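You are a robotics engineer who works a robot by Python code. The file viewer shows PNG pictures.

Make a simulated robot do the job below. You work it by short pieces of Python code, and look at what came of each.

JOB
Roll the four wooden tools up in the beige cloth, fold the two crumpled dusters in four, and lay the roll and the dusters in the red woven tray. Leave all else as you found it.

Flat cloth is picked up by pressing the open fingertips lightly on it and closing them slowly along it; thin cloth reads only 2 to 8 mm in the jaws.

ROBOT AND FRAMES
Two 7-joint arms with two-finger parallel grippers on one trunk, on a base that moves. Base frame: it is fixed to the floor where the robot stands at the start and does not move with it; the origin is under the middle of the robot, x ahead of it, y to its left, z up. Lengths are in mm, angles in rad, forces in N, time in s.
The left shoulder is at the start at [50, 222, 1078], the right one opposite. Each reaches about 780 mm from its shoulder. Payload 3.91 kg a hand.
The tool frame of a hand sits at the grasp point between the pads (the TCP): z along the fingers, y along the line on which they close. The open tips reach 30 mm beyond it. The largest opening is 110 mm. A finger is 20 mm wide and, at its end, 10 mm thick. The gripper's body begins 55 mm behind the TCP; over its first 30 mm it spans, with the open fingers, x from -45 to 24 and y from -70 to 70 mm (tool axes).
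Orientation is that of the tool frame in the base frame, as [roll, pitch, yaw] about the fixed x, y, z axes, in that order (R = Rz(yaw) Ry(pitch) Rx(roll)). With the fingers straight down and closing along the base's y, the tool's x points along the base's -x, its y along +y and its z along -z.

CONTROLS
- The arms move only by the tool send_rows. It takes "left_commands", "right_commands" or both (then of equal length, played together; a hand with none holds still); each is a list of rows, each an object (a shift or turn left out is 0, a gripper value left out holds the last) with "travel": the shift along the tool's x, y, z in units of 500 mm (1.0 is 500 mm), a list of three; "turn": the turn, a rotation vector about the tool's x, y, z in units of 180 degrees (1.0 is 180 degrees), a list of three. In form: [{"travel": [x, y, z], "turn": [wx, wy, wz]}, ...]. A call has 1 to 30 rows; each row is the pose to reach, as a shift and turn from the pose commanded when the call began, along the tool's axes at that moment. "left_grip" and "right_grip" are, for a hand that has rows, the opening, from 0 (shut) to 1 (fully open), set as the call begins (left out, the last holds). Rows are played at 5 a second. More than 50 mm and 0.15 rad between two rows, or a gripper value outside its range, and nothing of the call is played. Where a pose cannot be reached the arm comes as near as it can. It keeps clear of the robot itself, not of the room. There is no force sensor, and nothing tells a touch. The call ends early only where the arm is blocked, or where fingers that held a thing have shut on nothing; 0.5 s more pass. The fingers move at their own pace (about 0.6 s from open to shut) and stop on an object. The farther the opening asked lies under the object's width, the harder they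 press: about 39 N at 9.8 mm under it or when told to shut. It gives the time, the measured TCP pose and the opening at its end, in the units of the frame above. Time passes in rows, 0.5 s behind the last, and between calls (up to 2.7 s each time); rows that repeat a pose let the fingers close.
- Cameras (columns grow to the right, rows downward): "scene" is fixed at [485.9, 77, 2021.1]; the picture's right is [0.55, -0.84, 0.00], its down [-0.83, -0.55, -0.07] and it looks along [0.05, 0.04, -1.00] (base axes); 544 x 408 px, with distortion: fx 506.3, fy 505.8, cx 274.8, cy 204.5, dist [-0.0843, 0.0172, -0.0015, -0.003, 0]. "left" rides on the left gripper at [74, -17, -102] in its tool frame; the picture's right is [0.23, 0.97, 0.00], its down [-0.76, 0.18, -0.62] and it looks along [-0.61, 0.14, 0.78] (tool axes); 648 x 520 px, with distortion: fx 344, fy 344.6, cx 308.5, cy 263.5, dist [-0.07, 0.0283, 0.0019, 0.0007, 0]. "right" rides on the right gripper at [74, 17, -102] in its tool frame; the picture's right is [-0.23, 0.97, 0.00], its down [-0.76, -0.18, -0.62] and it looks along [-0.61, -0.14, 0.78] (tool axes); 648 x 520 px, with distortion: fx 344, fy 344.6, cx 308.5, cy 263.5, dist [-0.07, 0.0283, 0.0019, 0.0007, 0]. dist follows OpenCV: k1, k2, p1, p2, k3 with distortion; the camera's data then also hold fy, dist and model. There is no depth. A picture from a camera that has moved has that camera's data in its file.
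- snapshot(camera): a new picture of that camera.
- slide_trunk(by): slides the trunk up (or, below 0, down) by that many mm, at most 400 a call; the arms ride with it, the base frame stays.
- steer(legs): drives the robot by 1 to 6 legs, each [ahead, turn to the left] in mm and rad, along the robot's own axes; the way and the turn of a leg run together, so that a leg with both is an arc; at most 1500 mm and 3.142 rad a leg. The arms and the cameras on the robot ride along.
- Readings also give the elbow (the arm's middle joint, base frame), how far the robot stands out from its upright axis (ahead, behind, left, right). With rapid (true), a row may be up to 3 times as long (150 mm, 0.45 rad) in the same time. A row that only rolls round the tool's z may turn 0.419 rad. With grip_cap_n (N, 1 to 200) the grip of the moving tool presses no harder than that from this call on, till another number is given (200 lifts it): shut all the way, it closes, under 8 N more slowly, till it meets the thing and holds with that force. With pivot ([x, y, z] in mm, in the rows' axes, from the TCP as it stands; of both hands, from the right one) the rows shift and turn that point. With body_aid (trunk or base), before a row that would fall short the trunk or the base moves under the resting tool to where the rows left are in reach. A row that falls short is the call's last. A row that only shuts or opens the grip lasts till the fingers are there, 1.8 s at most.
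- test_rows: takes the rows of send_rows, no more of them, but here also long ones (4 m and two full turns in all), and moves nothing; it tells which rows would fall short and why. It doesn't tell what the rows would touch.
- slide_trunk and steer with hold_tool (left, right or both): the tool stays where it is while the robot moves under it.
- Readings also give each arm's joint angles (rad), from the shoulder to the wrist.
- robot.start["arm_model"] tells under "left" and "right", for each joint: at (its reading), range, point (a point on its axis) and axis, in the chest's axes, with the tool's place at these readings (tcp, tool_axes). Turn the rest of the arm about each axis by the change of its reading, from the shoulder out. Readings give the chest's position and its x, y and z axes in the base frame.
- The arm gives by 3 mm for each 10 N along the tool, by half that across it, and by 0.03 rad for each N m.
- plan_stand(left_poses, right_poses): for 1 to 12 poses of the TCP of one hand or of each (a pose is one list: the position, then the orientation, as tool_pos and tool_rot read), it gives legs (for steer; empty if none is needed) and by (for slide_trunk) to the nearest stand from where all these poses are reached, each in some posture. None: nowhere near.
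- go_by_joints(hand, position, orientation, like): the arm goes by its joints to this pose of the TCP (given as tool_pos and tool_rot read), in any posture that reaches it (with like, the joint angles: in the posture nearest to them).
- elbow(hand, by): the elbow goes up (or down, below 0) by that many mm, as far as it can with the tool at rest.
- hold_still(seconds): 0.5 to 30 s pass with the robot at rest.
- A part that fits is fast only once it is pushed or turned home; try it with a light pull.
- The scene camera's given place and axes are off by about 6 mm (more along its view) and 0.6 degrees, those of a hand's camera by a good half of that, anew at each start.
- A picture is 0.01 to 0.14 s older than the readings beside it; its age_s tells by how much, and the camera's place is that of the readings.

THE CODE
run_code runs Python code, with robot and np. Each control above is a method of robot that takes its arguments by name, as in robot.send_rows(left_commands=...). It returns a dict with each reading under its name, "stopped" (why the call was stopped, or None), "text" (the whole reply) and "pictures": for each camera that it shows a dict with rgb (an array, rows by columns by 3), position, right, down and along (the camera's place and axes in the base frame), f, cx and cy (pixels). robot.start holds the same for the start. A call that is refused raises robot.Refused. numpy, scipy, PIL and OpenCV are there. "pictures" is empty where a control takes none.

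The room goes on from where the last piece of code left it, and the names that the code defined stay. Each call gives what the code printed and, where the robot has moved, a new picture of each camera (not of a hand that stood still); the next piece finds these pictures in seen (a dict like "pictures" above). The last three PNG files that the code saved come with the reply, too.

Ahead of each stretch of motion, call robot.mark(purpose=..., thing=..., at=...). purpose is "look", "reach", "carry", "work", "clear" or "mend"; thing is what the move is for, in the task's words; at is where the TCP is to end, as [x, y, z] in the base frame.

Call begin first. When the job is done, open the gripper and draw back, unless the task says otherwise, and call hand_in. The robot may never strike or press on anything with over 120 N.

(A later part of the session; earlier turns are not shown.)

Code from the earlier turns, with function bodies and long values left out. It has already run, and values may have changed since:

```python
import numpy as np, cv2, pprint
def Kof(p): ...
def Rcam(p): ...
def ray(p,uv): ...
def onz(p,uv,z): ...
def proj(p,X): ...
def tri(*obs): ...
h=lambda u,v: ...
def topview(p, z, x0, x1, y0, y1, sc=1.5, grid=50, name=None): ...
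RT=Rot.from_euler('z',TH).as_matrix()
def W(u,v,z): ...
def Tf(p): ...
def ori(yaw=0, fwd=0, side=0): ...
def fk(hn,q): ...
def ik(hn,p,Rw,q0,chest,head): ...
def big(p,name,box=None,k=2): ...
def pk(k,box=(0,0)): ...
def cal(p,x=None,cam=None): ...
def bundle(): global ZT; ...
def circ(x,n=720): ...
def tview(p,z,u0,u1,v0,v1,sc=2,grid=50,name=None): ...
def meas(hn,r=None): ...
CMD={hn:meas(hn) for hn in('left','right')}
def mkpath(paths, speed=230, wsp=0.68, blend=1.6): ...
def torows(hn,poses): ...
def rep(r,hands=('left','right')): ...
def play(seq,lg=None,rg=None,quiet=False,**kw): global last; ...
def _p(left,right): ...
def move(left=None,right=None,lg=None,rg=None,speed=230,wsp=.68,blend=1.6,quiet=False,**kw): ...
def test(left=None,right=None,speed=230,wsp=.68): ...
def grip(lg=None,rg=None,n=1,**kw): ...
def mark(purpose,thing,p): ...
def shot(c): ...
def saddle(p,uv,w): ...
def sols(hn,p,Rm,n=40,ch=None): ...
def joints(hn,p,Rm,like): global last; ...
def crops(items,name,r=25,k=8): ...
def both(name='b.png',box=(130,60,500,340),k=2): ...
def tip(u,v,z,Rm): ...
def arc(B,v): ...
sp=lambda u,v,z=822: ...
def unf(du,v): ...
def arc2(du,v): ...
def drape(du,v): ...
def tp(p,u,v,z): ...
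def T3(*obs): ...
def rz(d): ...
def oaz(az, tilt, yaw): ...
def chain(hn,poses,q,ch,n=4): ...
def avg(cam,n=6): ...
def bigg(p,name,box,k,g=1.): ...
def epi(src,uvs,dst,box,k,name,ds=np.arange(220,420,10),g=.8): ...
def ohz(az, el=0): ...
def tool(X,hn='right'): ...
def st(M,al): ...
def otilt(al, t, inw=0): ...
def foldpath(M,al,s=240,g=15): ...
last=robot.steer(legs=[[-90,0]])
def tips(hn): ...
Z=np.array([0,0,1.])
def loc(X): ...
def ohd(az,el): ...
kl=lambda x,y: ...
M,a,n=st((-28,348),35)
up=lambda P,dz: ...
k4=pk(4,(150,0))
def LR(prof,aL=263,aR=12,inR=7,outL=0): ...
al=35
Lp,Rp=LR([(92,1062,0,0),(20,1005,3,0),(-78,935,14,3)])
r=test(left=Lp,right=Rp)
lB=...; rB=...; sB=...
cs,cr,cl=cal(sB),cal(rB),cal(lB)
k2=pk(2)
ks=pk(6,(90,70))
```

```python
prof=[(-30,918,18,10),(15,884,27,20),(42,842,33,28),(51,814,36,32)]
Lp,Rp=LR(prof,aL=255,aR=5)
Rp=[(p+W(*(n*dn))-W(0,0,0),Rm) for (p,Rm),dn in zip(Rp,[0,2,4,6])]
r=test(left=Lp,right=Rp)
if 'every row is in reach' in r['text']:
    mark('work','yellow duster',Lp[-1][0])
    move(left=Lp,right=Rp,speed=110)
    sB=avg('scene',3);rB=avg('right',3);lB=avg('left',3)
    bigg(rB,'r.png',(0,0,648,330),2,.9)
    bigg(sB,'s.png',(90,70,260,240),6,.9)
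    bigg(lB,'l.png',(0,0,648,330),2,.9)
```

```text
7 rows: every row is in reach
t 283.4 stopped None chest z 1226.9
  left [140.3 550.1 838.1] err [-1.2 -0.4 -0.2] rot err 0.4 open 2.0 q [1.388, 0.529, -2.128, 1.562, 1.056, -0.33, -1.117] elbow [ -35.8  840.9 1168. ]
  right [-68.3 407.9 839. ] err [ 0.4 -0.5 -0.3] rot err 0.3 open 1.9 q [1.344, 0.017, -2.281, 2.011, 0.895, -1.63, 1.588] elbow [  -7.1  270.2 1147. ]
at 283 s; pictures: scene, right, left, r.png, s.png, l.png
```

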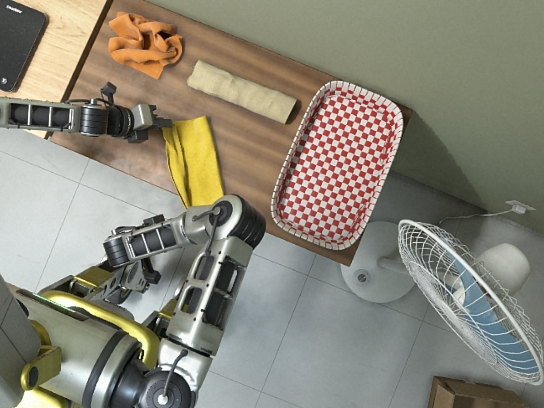

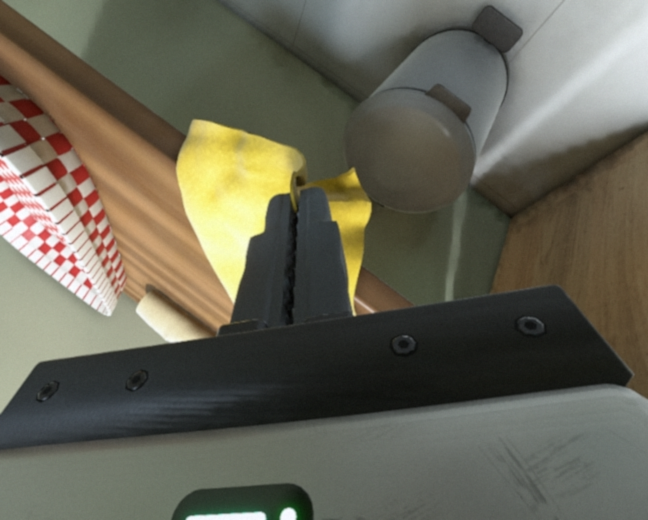

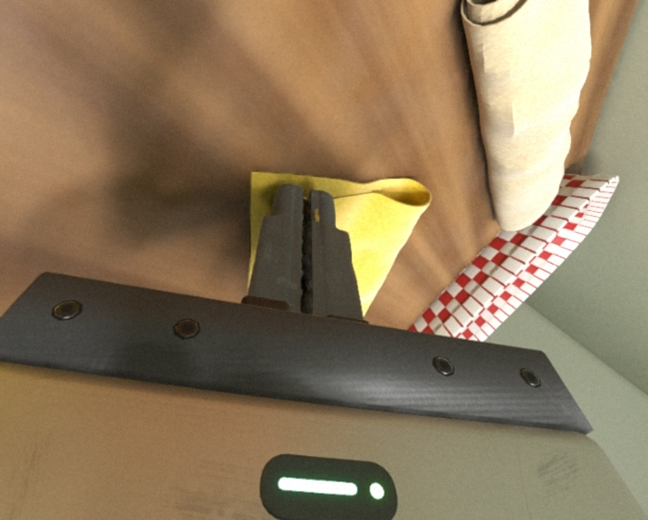

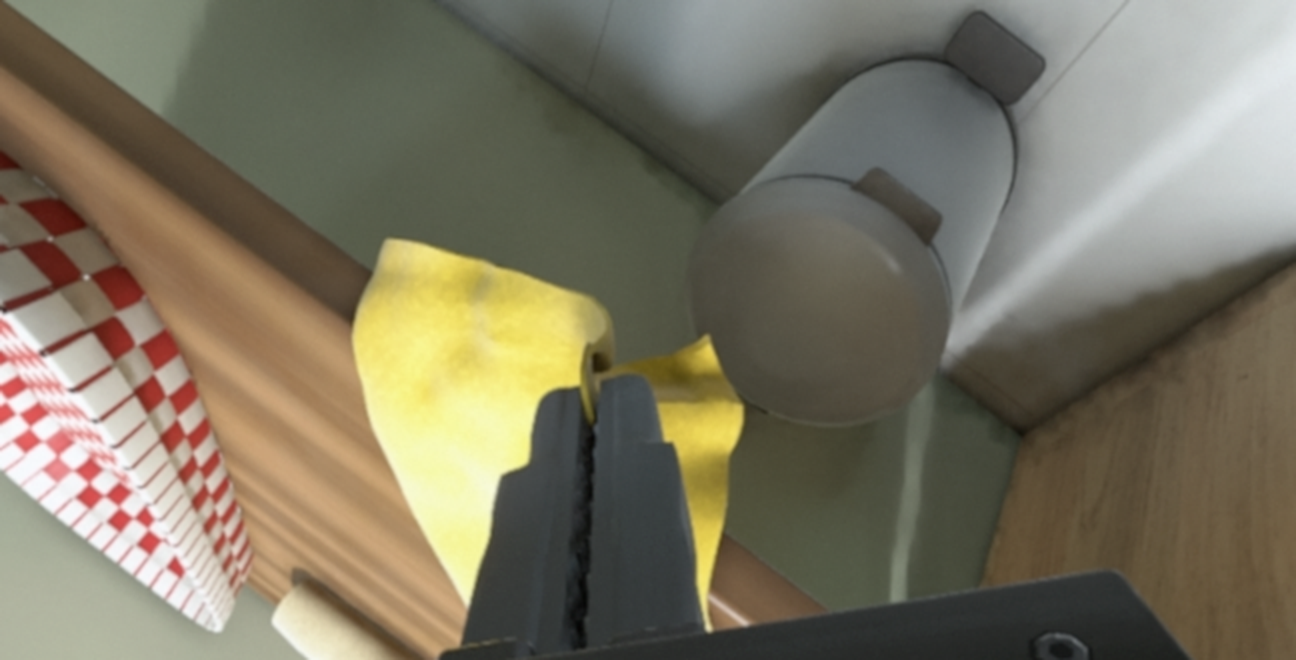

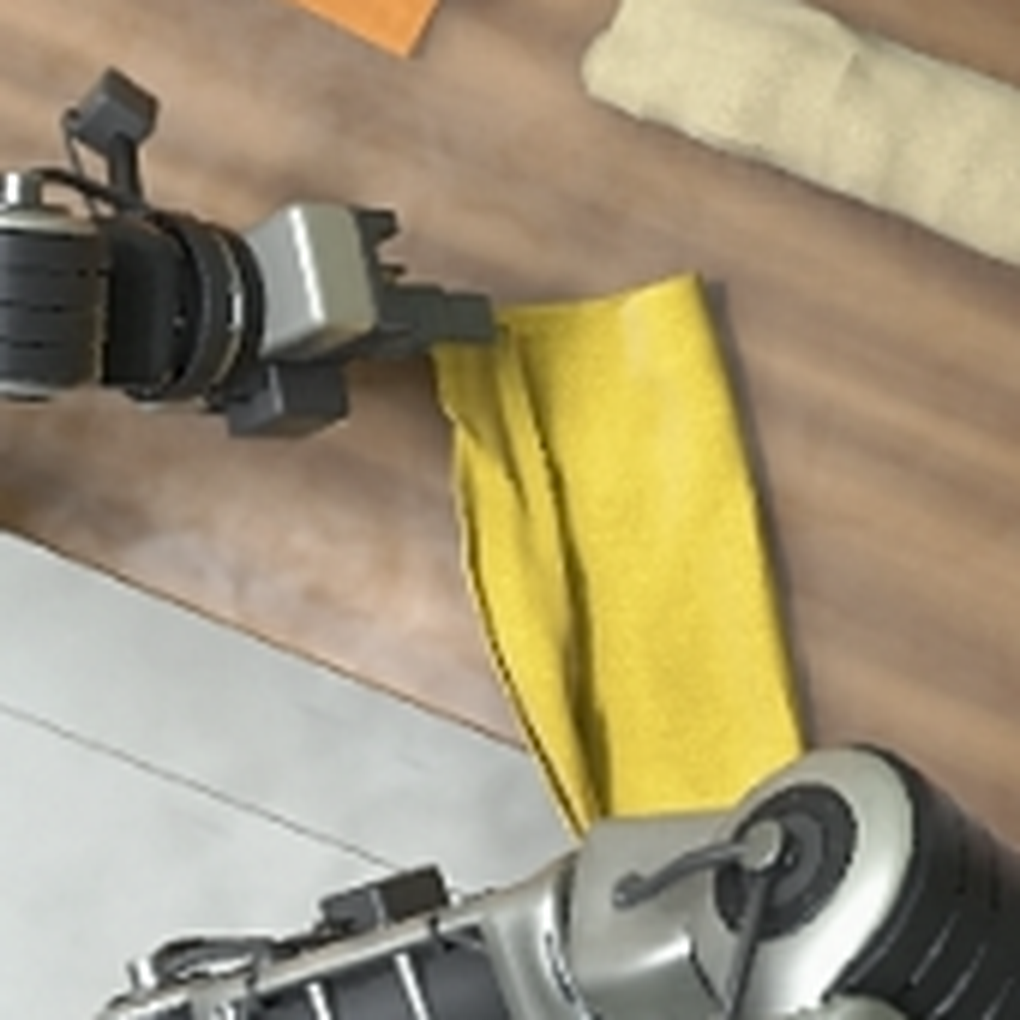

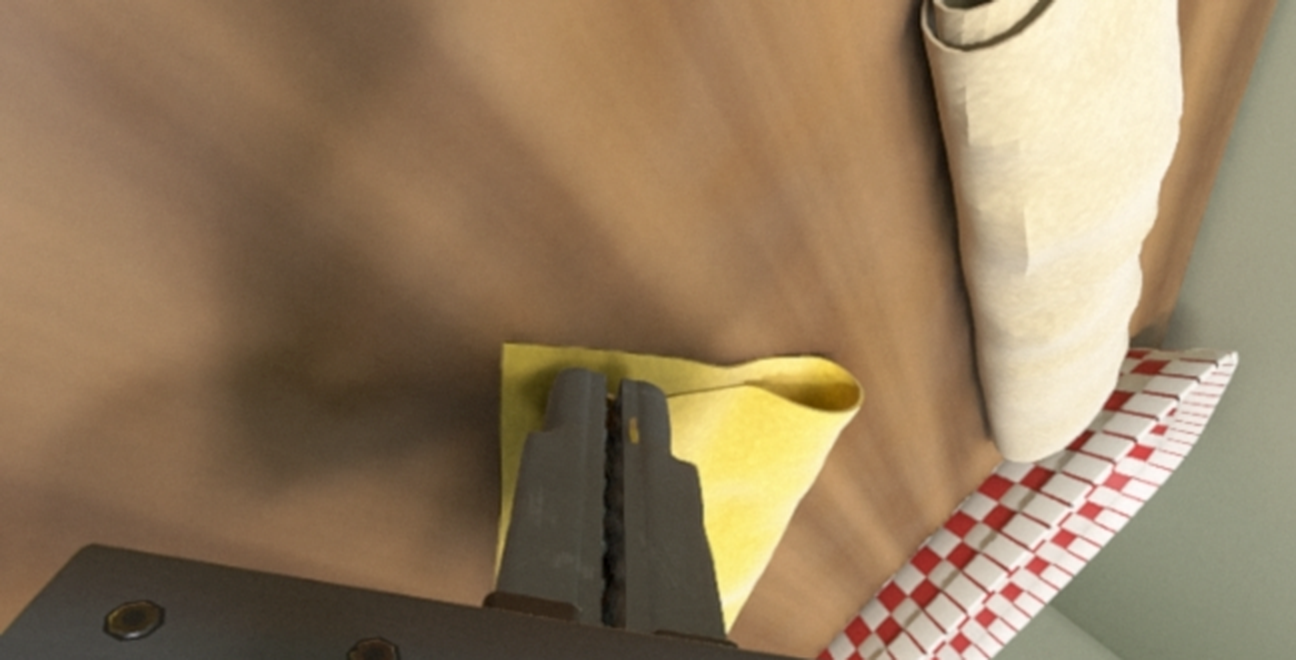

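```python
Lp,Rp=LR([(56,812,36,32)],aL=265,aR=5);Rp=[CMD['right']]
move(left=Lp,right=Rp,speed=50,quiet=True,blend=1.)
pL,RL=CMD['left'];pR,RR=CMD['right']
Lp=[(pL-2*RL[:,2],RL),(pL-40*RL[:,2]+[0,0,5],RL),(pL-60*RL[:,2]+[0,0,45],otilt(35,25))]
Rp=[(pR-2*RR[:,2],RR),(pR-35*RR[:,2]+[0,0,5],RR),(pR-35*RR[:,2]+[0,0,60]+RT@[-5,-45,0],otilt(35,15,10)@rz(179))]
r=test(left=Lp,right=Rp)
if 'every row is in reach' in r['text']:
    mark('clear','yellow duster',Lp[-1][0])
    move(left=Lp,right=Rp,lg=16,rg=16,speed=[5,90,150])
    sB=avg('scene',3);rB=avg('right',3);lB=avg('left',3)
    bigg(rB,'r.png',(0,0,648,330),2,.9)
    bigg(sB,'s.png',(90,70,260,240),6,.9)
    bigg(lB,'l.png',(0,0,648,330),2,.9)
```

```text
5 rows: every row is in reach
t 287.1 stopped None chest z 1232.6
  left [126.3 589.1 929.4] err [-0.3 -0.1 -0.4] rot err 0.2 open 16.0 q [1.658, 0.649, -2.133, 1.775, 1.428, -0.632, -1.34] elbow [ -47.2  871.6 1243. ]
  right [-87.6 375.  928.6] err [ 0.1 -1.  -0.1] rot err 0.2 open 15.8 q [1.562, 0.391, -2.155, 2.442, 0.909, -1.47, 1.532] elbow [ -13.6  162.5 1219. ]
at 287 s; pictures: scene, right, left, r.png, s.png, l.png
```

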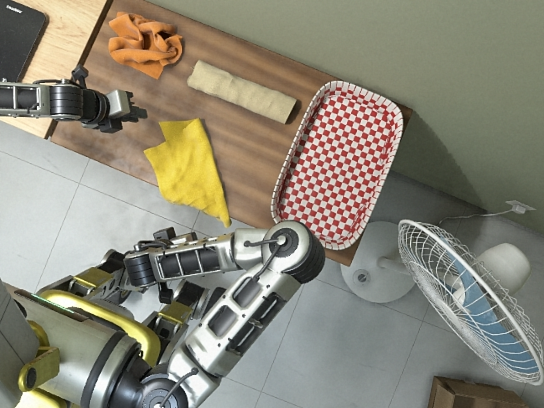

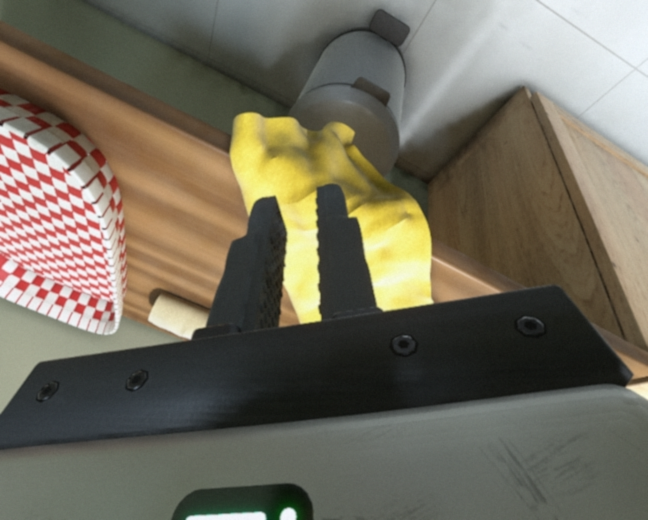

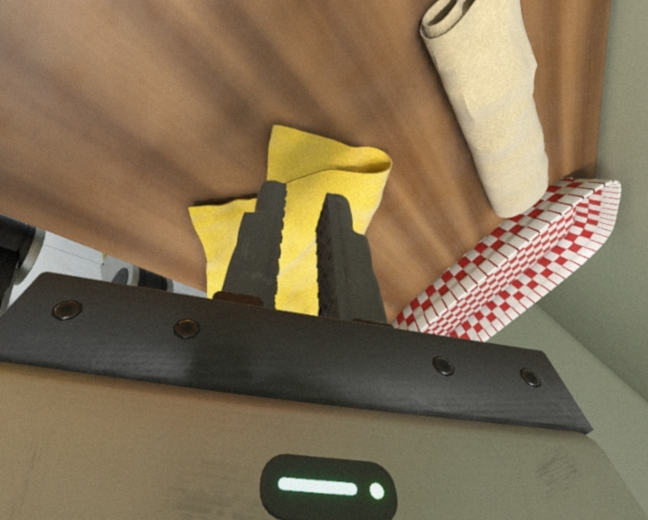

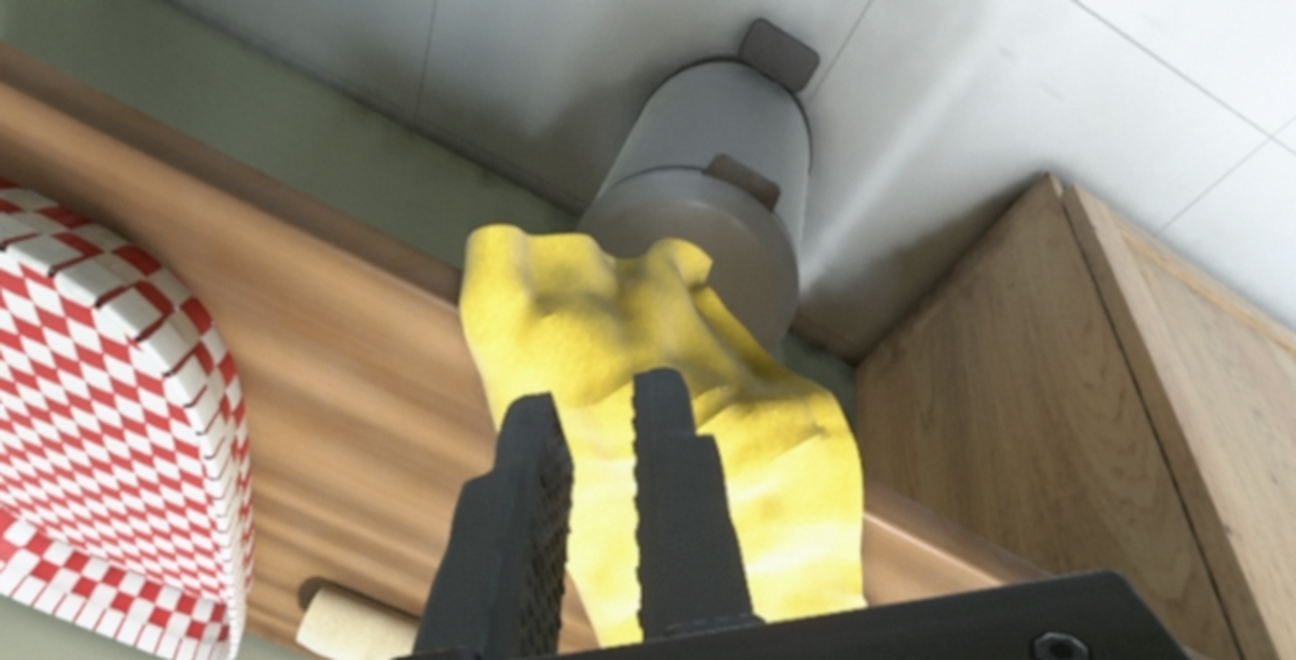

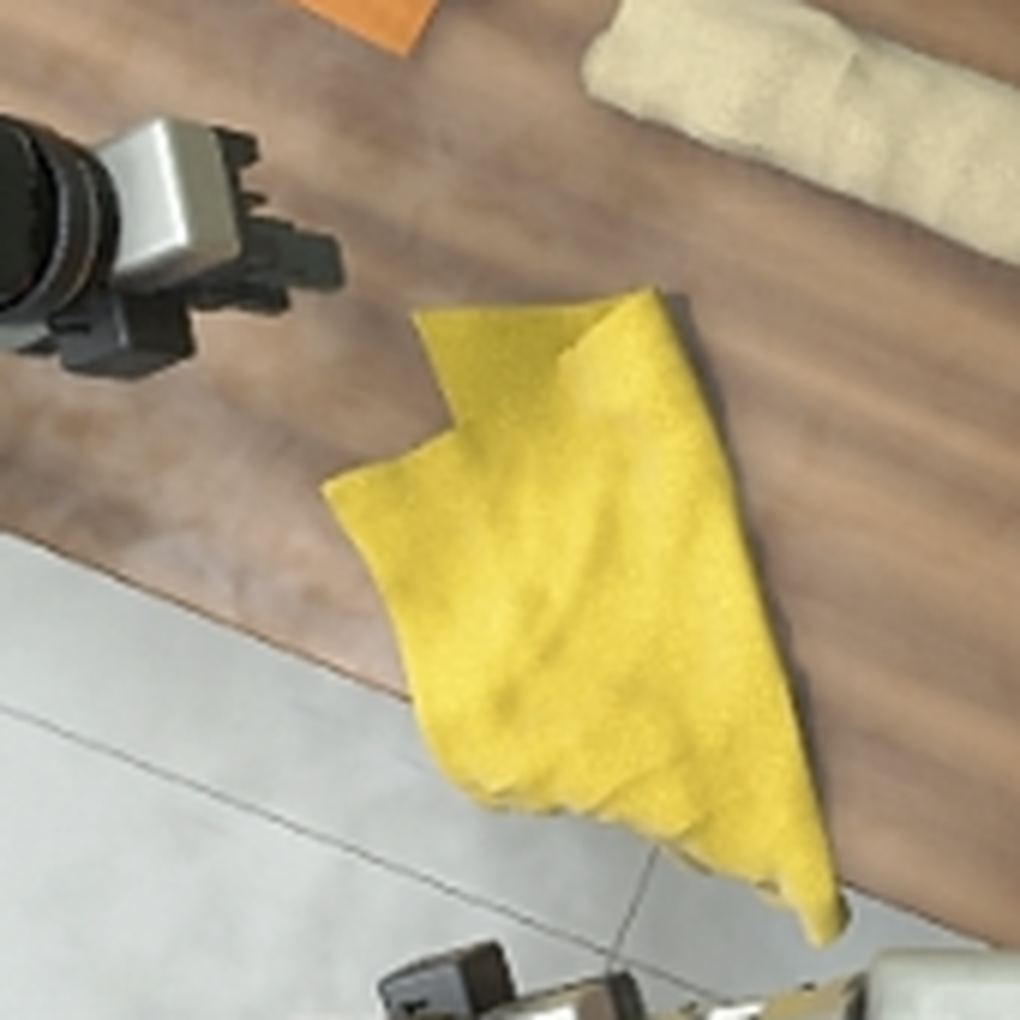

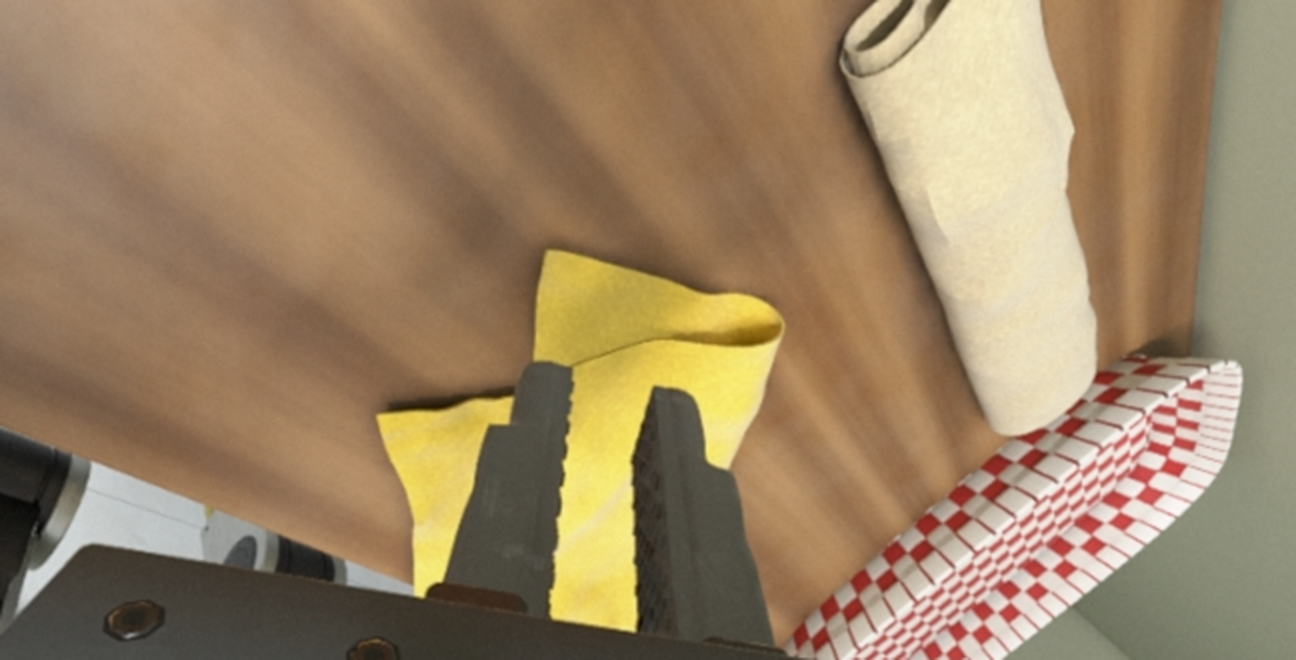

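```python
s_old=sB
for i in range(6): shot('scene')
sB=avg('scene',5);rB=avg('right',4);lB=avg('left',4)
print('change',np.abs(sB['rgb'].astype(int)-s_old['rgb'])[100:240,130:250].max())
cs,cr,cl=cal(sB),cal(rB),cal(lB)
tview(cs,803,-100,300,230,680,3,50,'s.png')
bigg(rB,'r.png',(200,80,470,330),5,1.2)
ks=pk(6,(90,70));k2=pk(2)
print('top far',loc(T3((cl,k2(377,414)),(cs,ks(320,488)))))
print('bottom far',loc(T3((cl,k2(546,250)),(cs,ks(413,313)))))
print('loop far',loc(T3((cl,k2(785,328)),(cs,ks(655,288)))))
print('loop near',loc(T3((cr,k2(475,230)),(cs,ks(838,935)))))
```

```text
change 62
[ 66.4 570.2 802.1] [1.4, 1.4]
top far [204.8 127.9 802.1]
[146.8 563.3 804.1] [1.2, 1.2]
bottom far [266.7  76.1 804.1]
[190.5 472.5 818.8] [0.7, 0.7]
loop far [250.4 -23.4 818.8]
[-23.2 308.9 778.2] [0.6, 0.6]
loop near [-18.5 -34.8 778.2]
at 287 s; pictures: s.png, r.png
```

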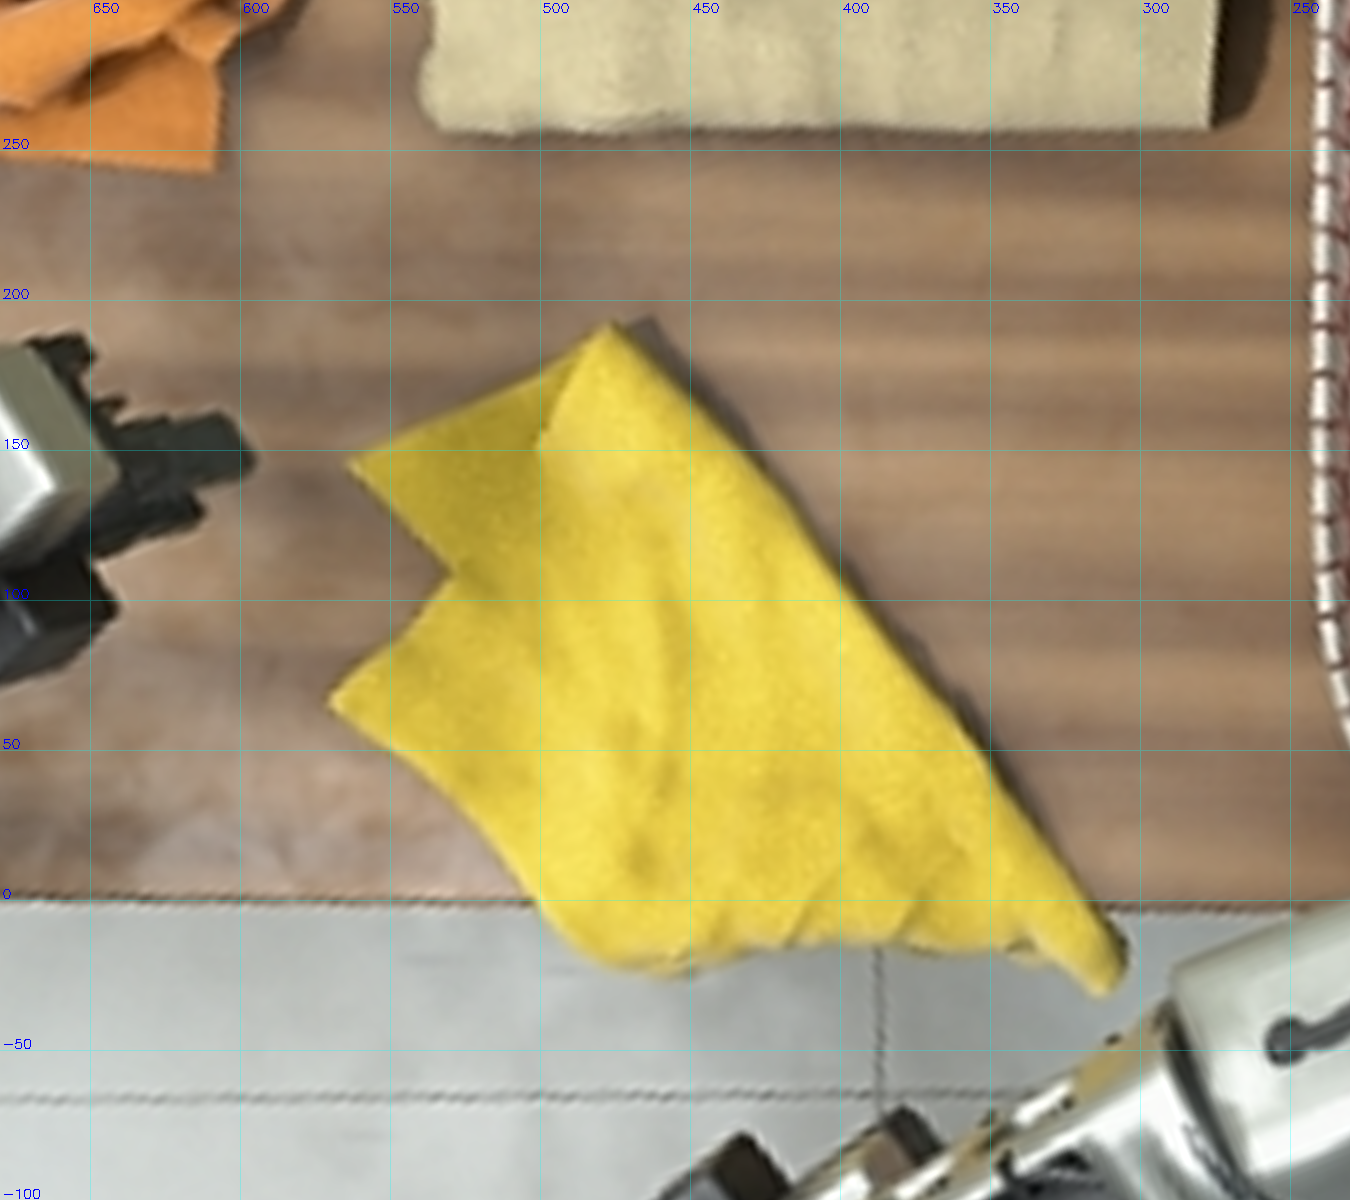

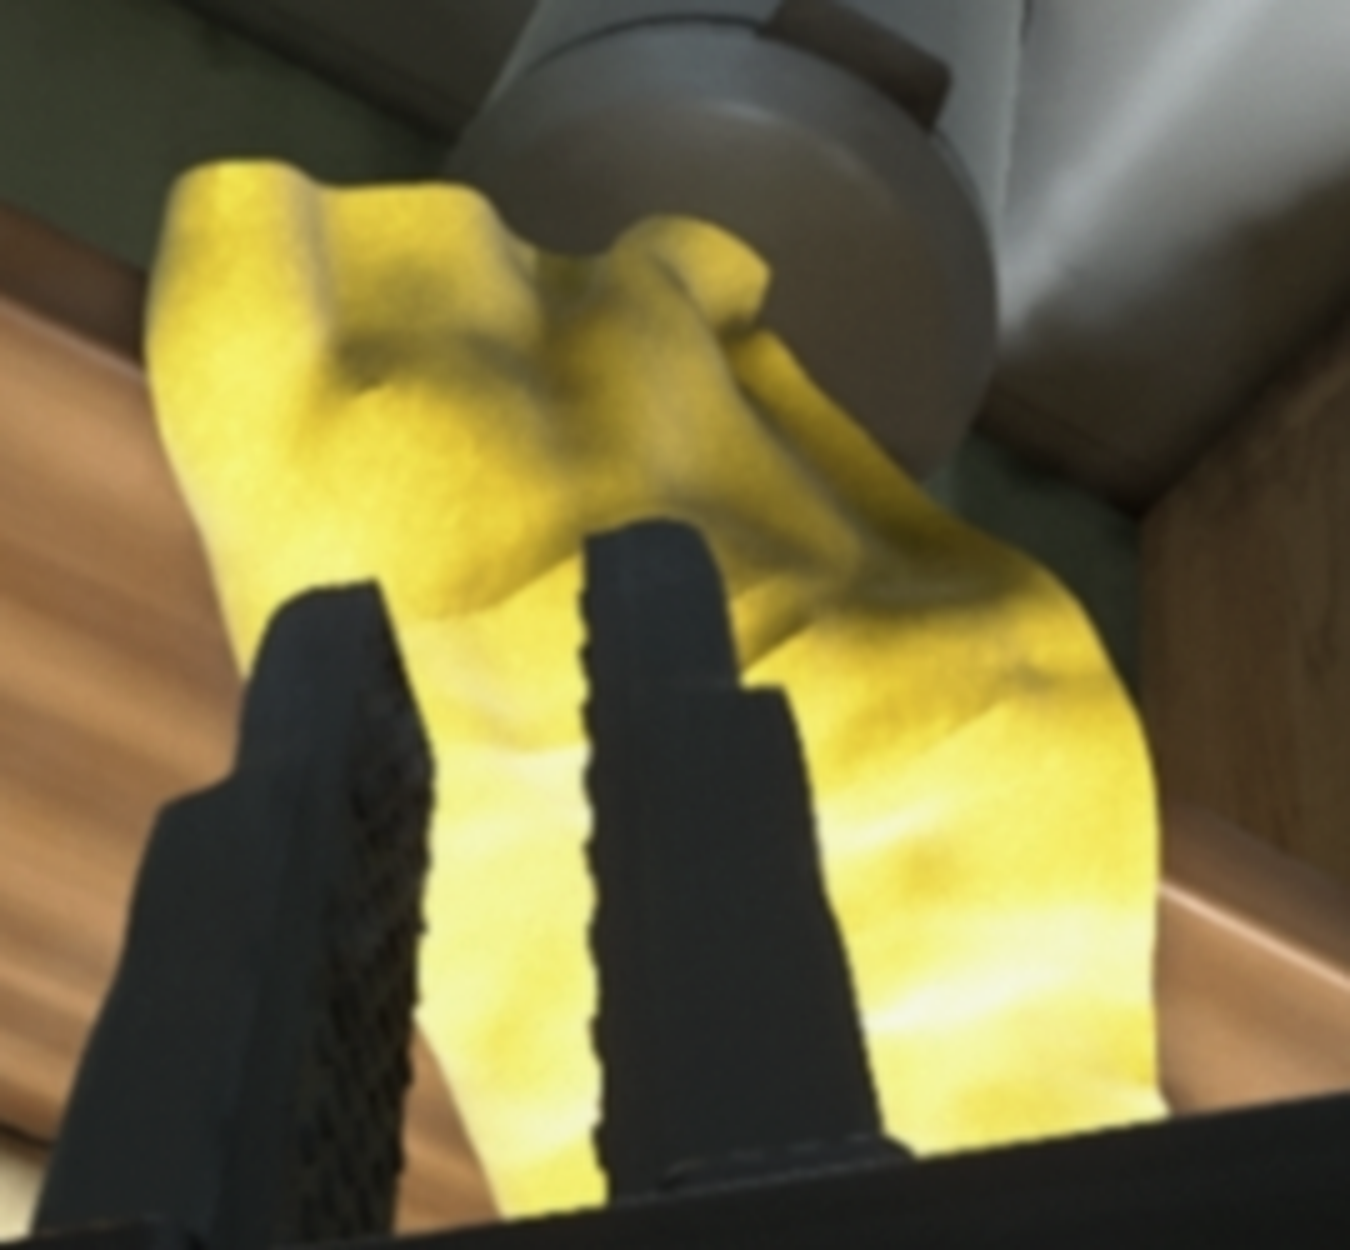

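```python
P=[tip(75,548,860,ori(-135)),tip(70,545,812,ori(-135))]
Rt=tips('right');print(Rt)
r=test(left=P)
if 'every row is in reach' in r['text']:
    mark('mend','yellow duster',P[-1][0])
    move(left=P,lg=26,speed=[170,110])
    lB=avg('left',3);cl=cal(lB)
    bigg(lB,'l.png',(180,60,450,280),4,.9)
```

```text
[-79.  372.7 900.2]
7 rows: every row is in reach
t 289.3 stopped None chest z 1232.5
  left [ 69.5 545.  841.6] err [-0.5 -0.  -0.4] rot err 0.1 open 26.0 q [1.517, 0.255, -2.199, 1.553, 1.517, -0.93, -1.019] elbow [  -3.9  763.5 1205. ]
at 289 s; pictures: scene, left, l.png
```

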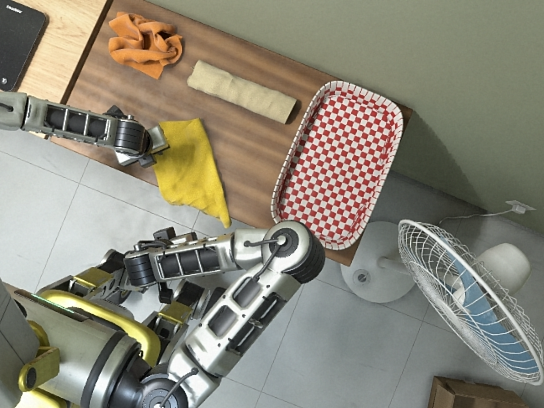

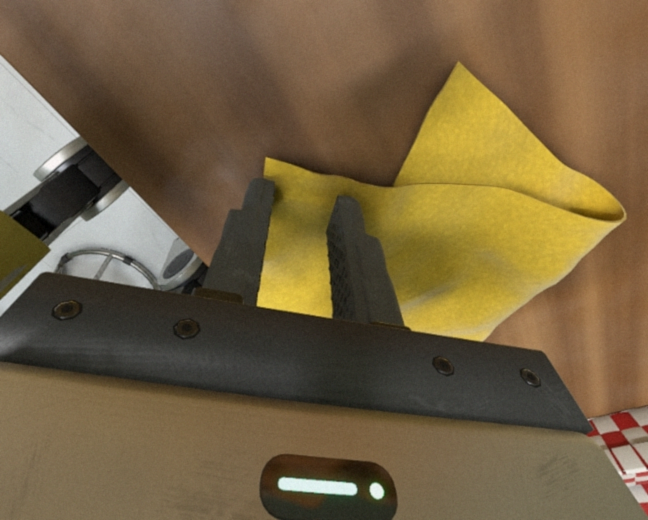

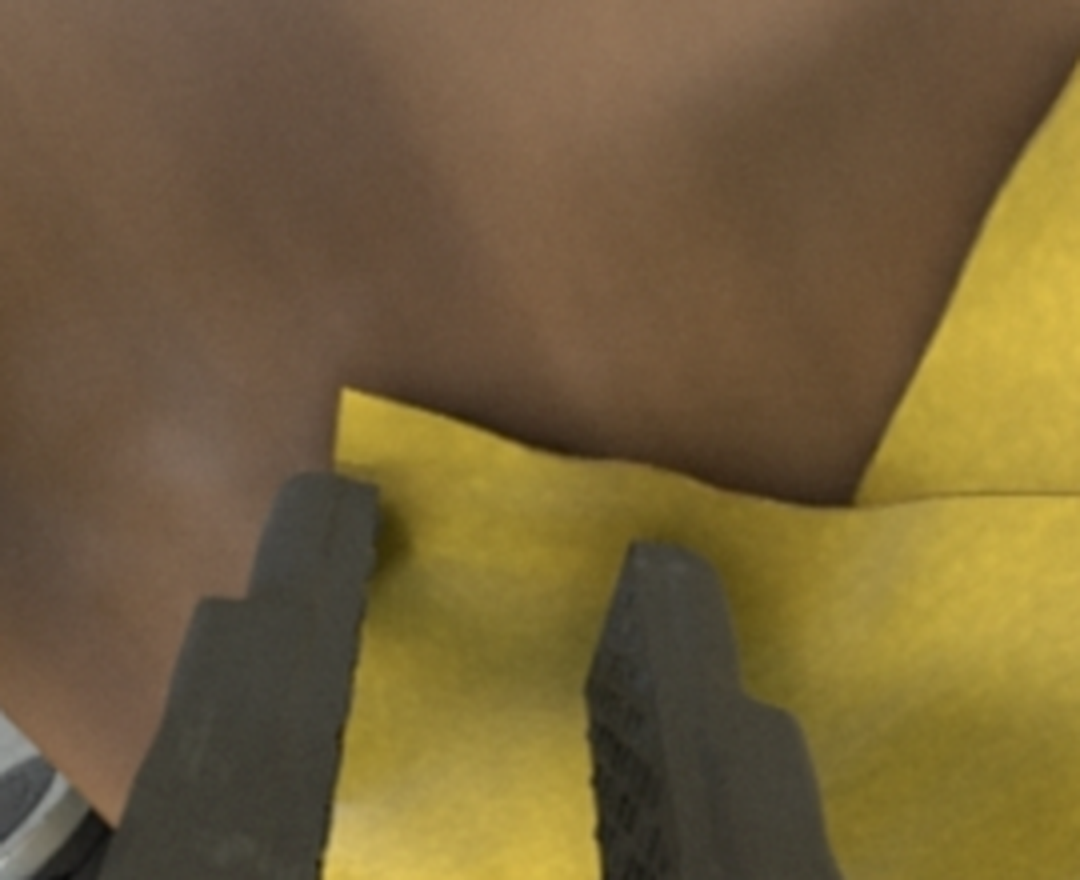

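```python
mark('mend','yellow duster',tip(72,543,800.3,ori(-135))[0])
move(left=[tip(72.3,542.7,805,ori(-135)),tip(72.3,542.7,800.3,ori(-135))],speed=[60,25],blend=1.)
grip(lg=0,grip_cap_n=7)
lB=avg('left',2);bigg(lB,'l.png',(180,60,450,280),4,.9)
```

```text
t 290.1 stopped None chest z 1232.6
  left [ 72.4 542.3 832. ] err [ 0.1 -0.4  1.7] rot err 0.1 open 25.9 q [1.489, 0.237, -2.197, 1.513, 1.513, -0.922, -1.035] elbow [  -3.7  759.4 1197. ]
t 291.5 stopped None chest z 1232.5
  left [ 72.6 541.7 832.2] err [ 0.3 -1.   1.9] rot err 0.4 open 10.6 q [1.487, 0.241, -2.194, 1.513, 1.513, -0.92, -1.044] elbow [  -3.7  759.4 1196. ]
at 292 s; pictures: scene, left, l.png
```

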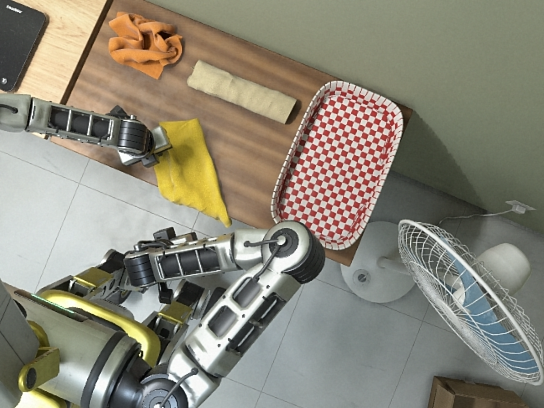

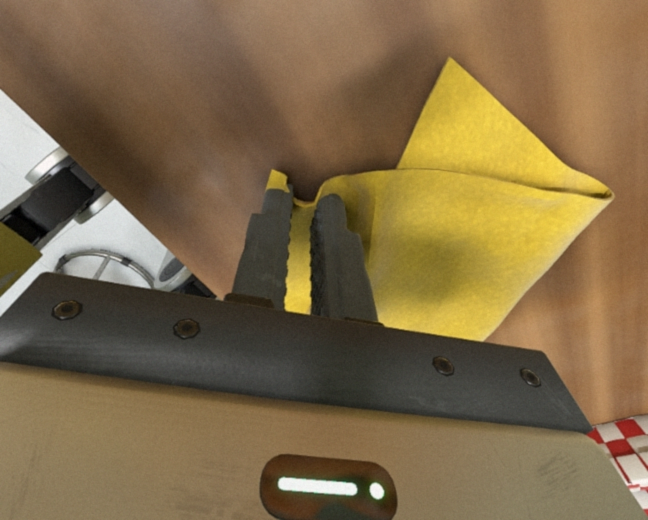

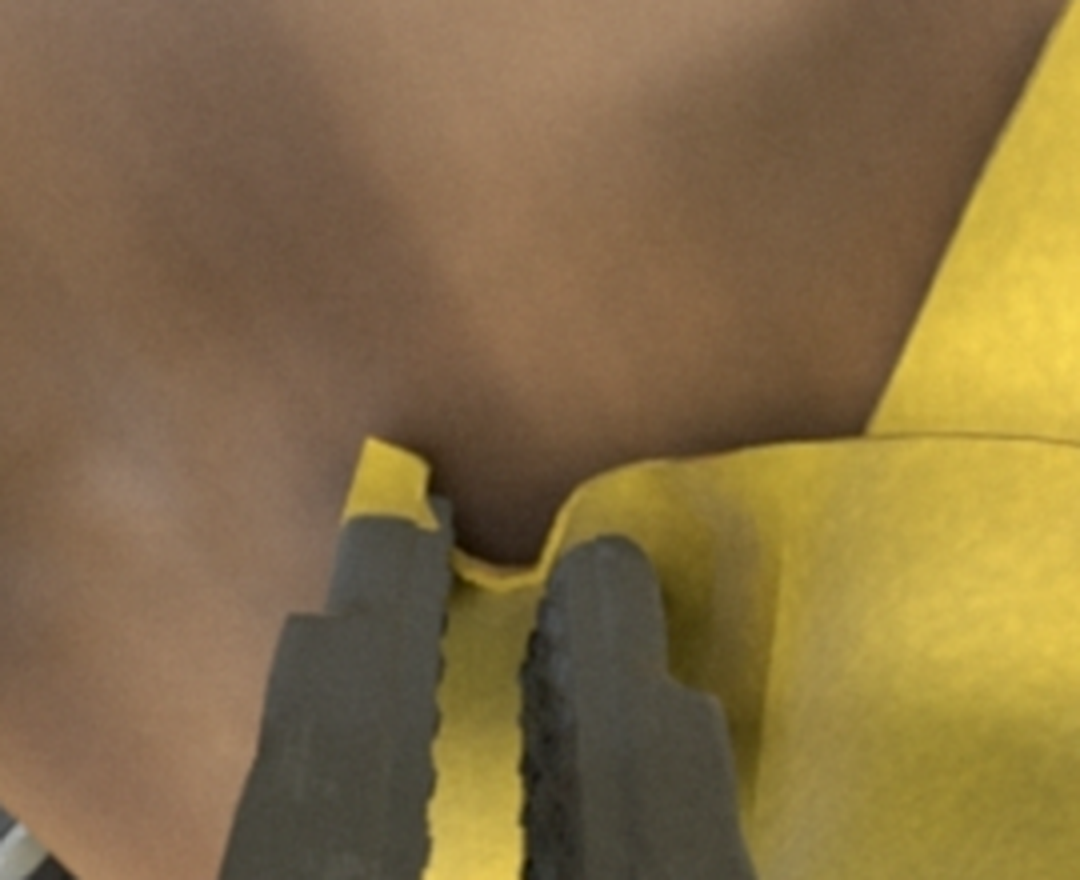

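```python
grip(lg=0,grip_cap_n=20)
if 1.<last['left_opening']<6:
    P=[tip(76,541,822,ori(-135)),tip(135,515,850,ori(-142)),tip(160,520,835,ori(-145)),tip(152,538,812,ori(-145))]
    mark('mend','yellow duster',P[-1][0])
    move(left=P,speed=[70,90,80,70])
sB=avg('scene',3);rB=avg('right',3);lB=avg('left',3)
cs,cr,cl=cal(sB),cal(rB),cal(lB)
tview(cs,803,-100,300,230,680,2,50,'s.png')
bigg(rB,'r.png',(200,80,470,330),4,1.2);bigg(lB,'l.png',(150,60,560,300),3,.9)
```

```text
t 292.8 stopped None chest z 1232.5
  left [ 72.6 541.8 832.3] err [ 0.3 -0.9  2. ] rot err 0.2 open 6.6 q [1.487, 0.239, -2.196, 1.515, 1.508, -0.922, -1.033] elbow [  -3.7  759.4 1196. ]
at 293 s; pictures: scene, left, s.png, r.png, l.png
```

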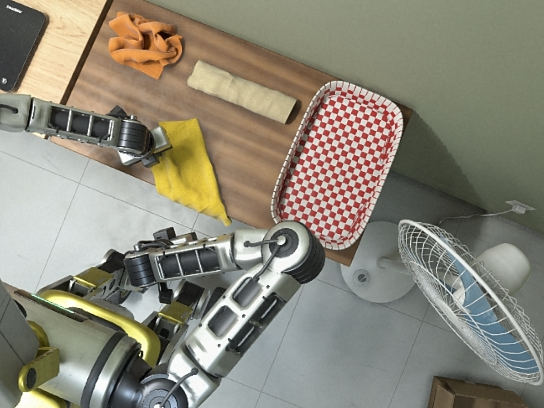

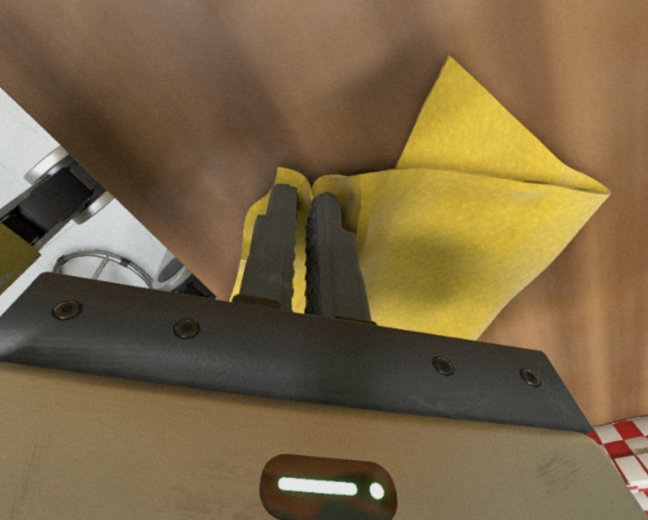

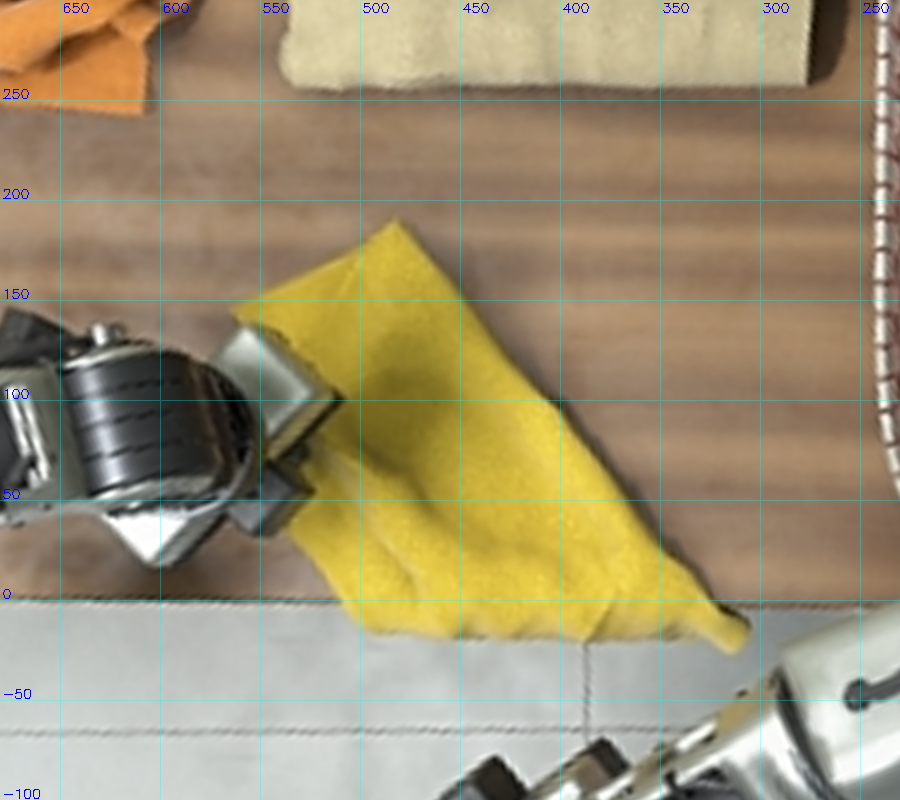

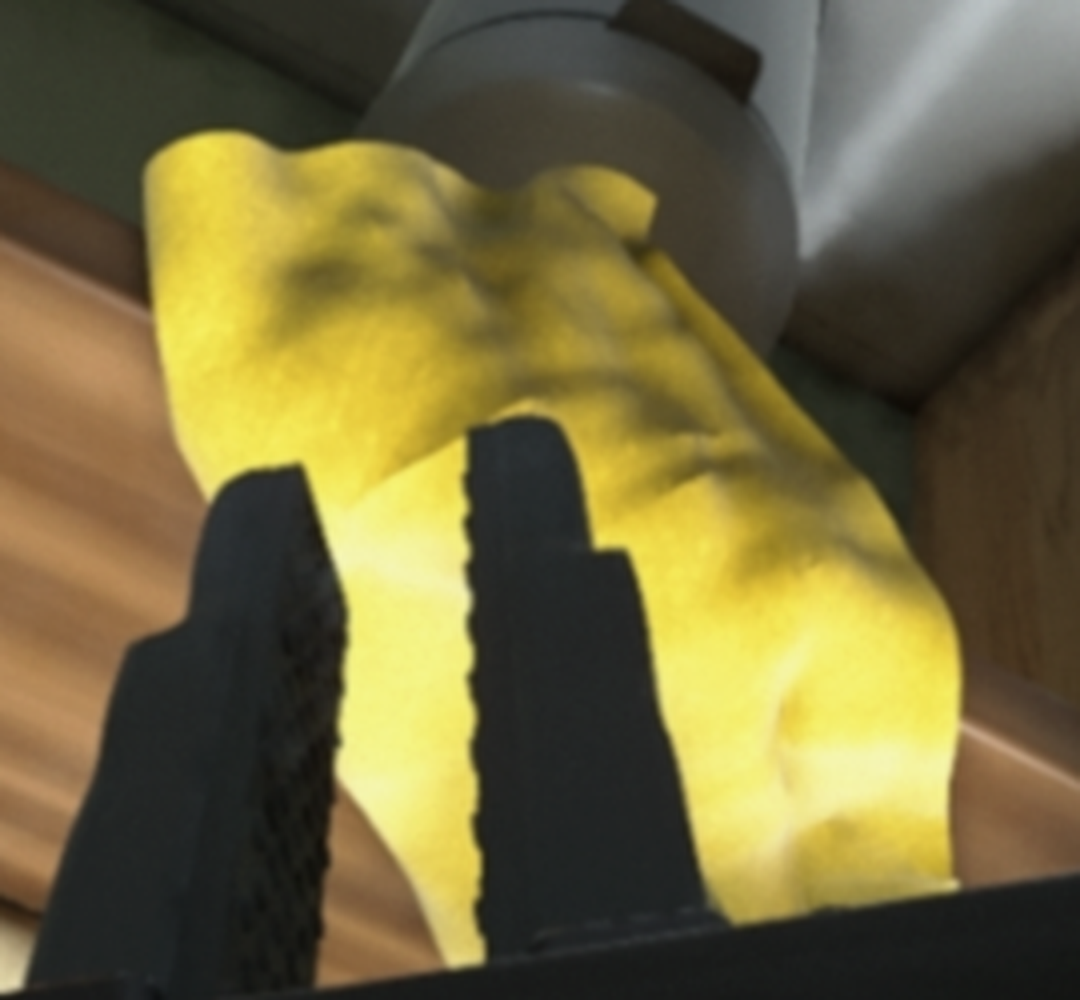

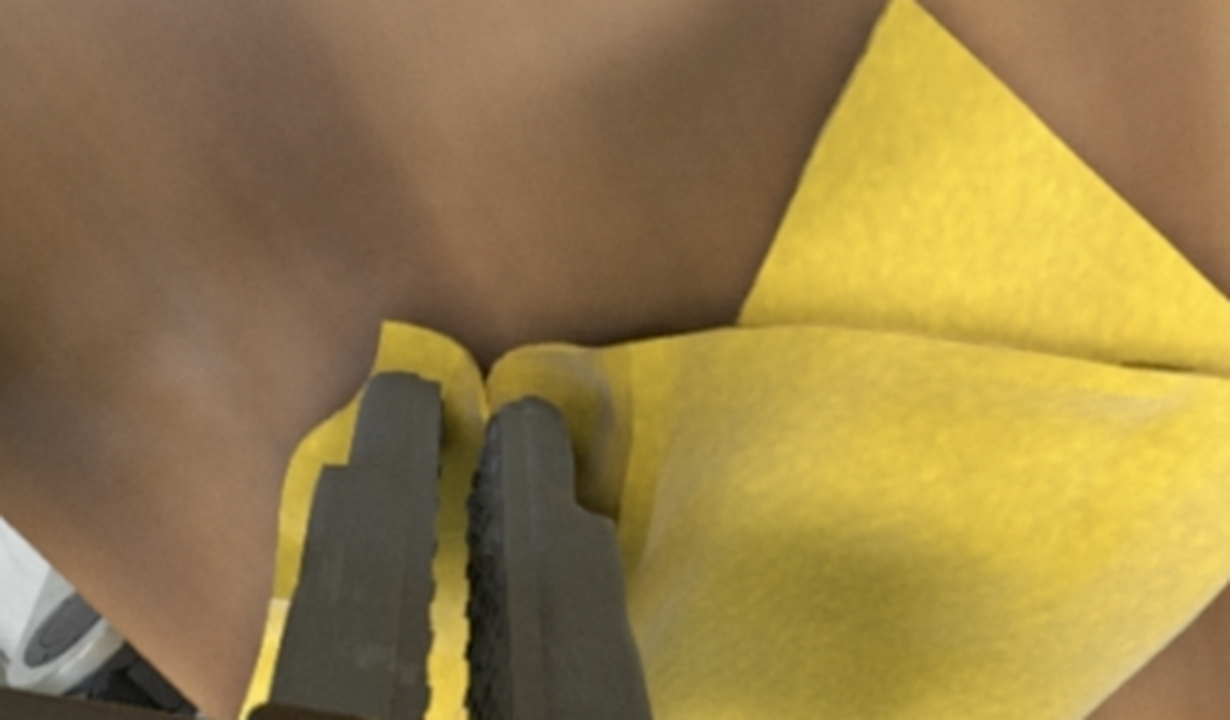

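```python
P=[tip(78,541,820,ori(-135)),tip(135,515,845,ori(-142)),tip(162,520,832,ori(-145)),tip(154,537,812,ori(-145))]
mark('mend','yellow duster',P[-1][0])
move(left=P,speed=[70,90,80,70])
sB=avg('scene',3);rB=avg('right',3);lB=avg('left',3)
cs,cr,cl=cal(sB),cal(rB),cal(lB)
tview(cs,803,-100,300,230,680,2,50,'s.png')
bigg(rB,'r.png',(200,80,470,330),4,1.2);bigg(lB,'l.png',(150,60,560,300),3,.9)
```

```text
t 295.5 stopped None chest z 1236.0
  left [153.6 536.7 841.8] err [-0.4 -0.3 -0.2] rot err 0.3 open 2.2 q [1.405, 0.143, -2.07, 1.096, 1.667, -1.035, -1.559] elbow [  -3.2  729.7 1178. ]
at 296 s; pictures: scene, left, s.png, r.png, l.png
```

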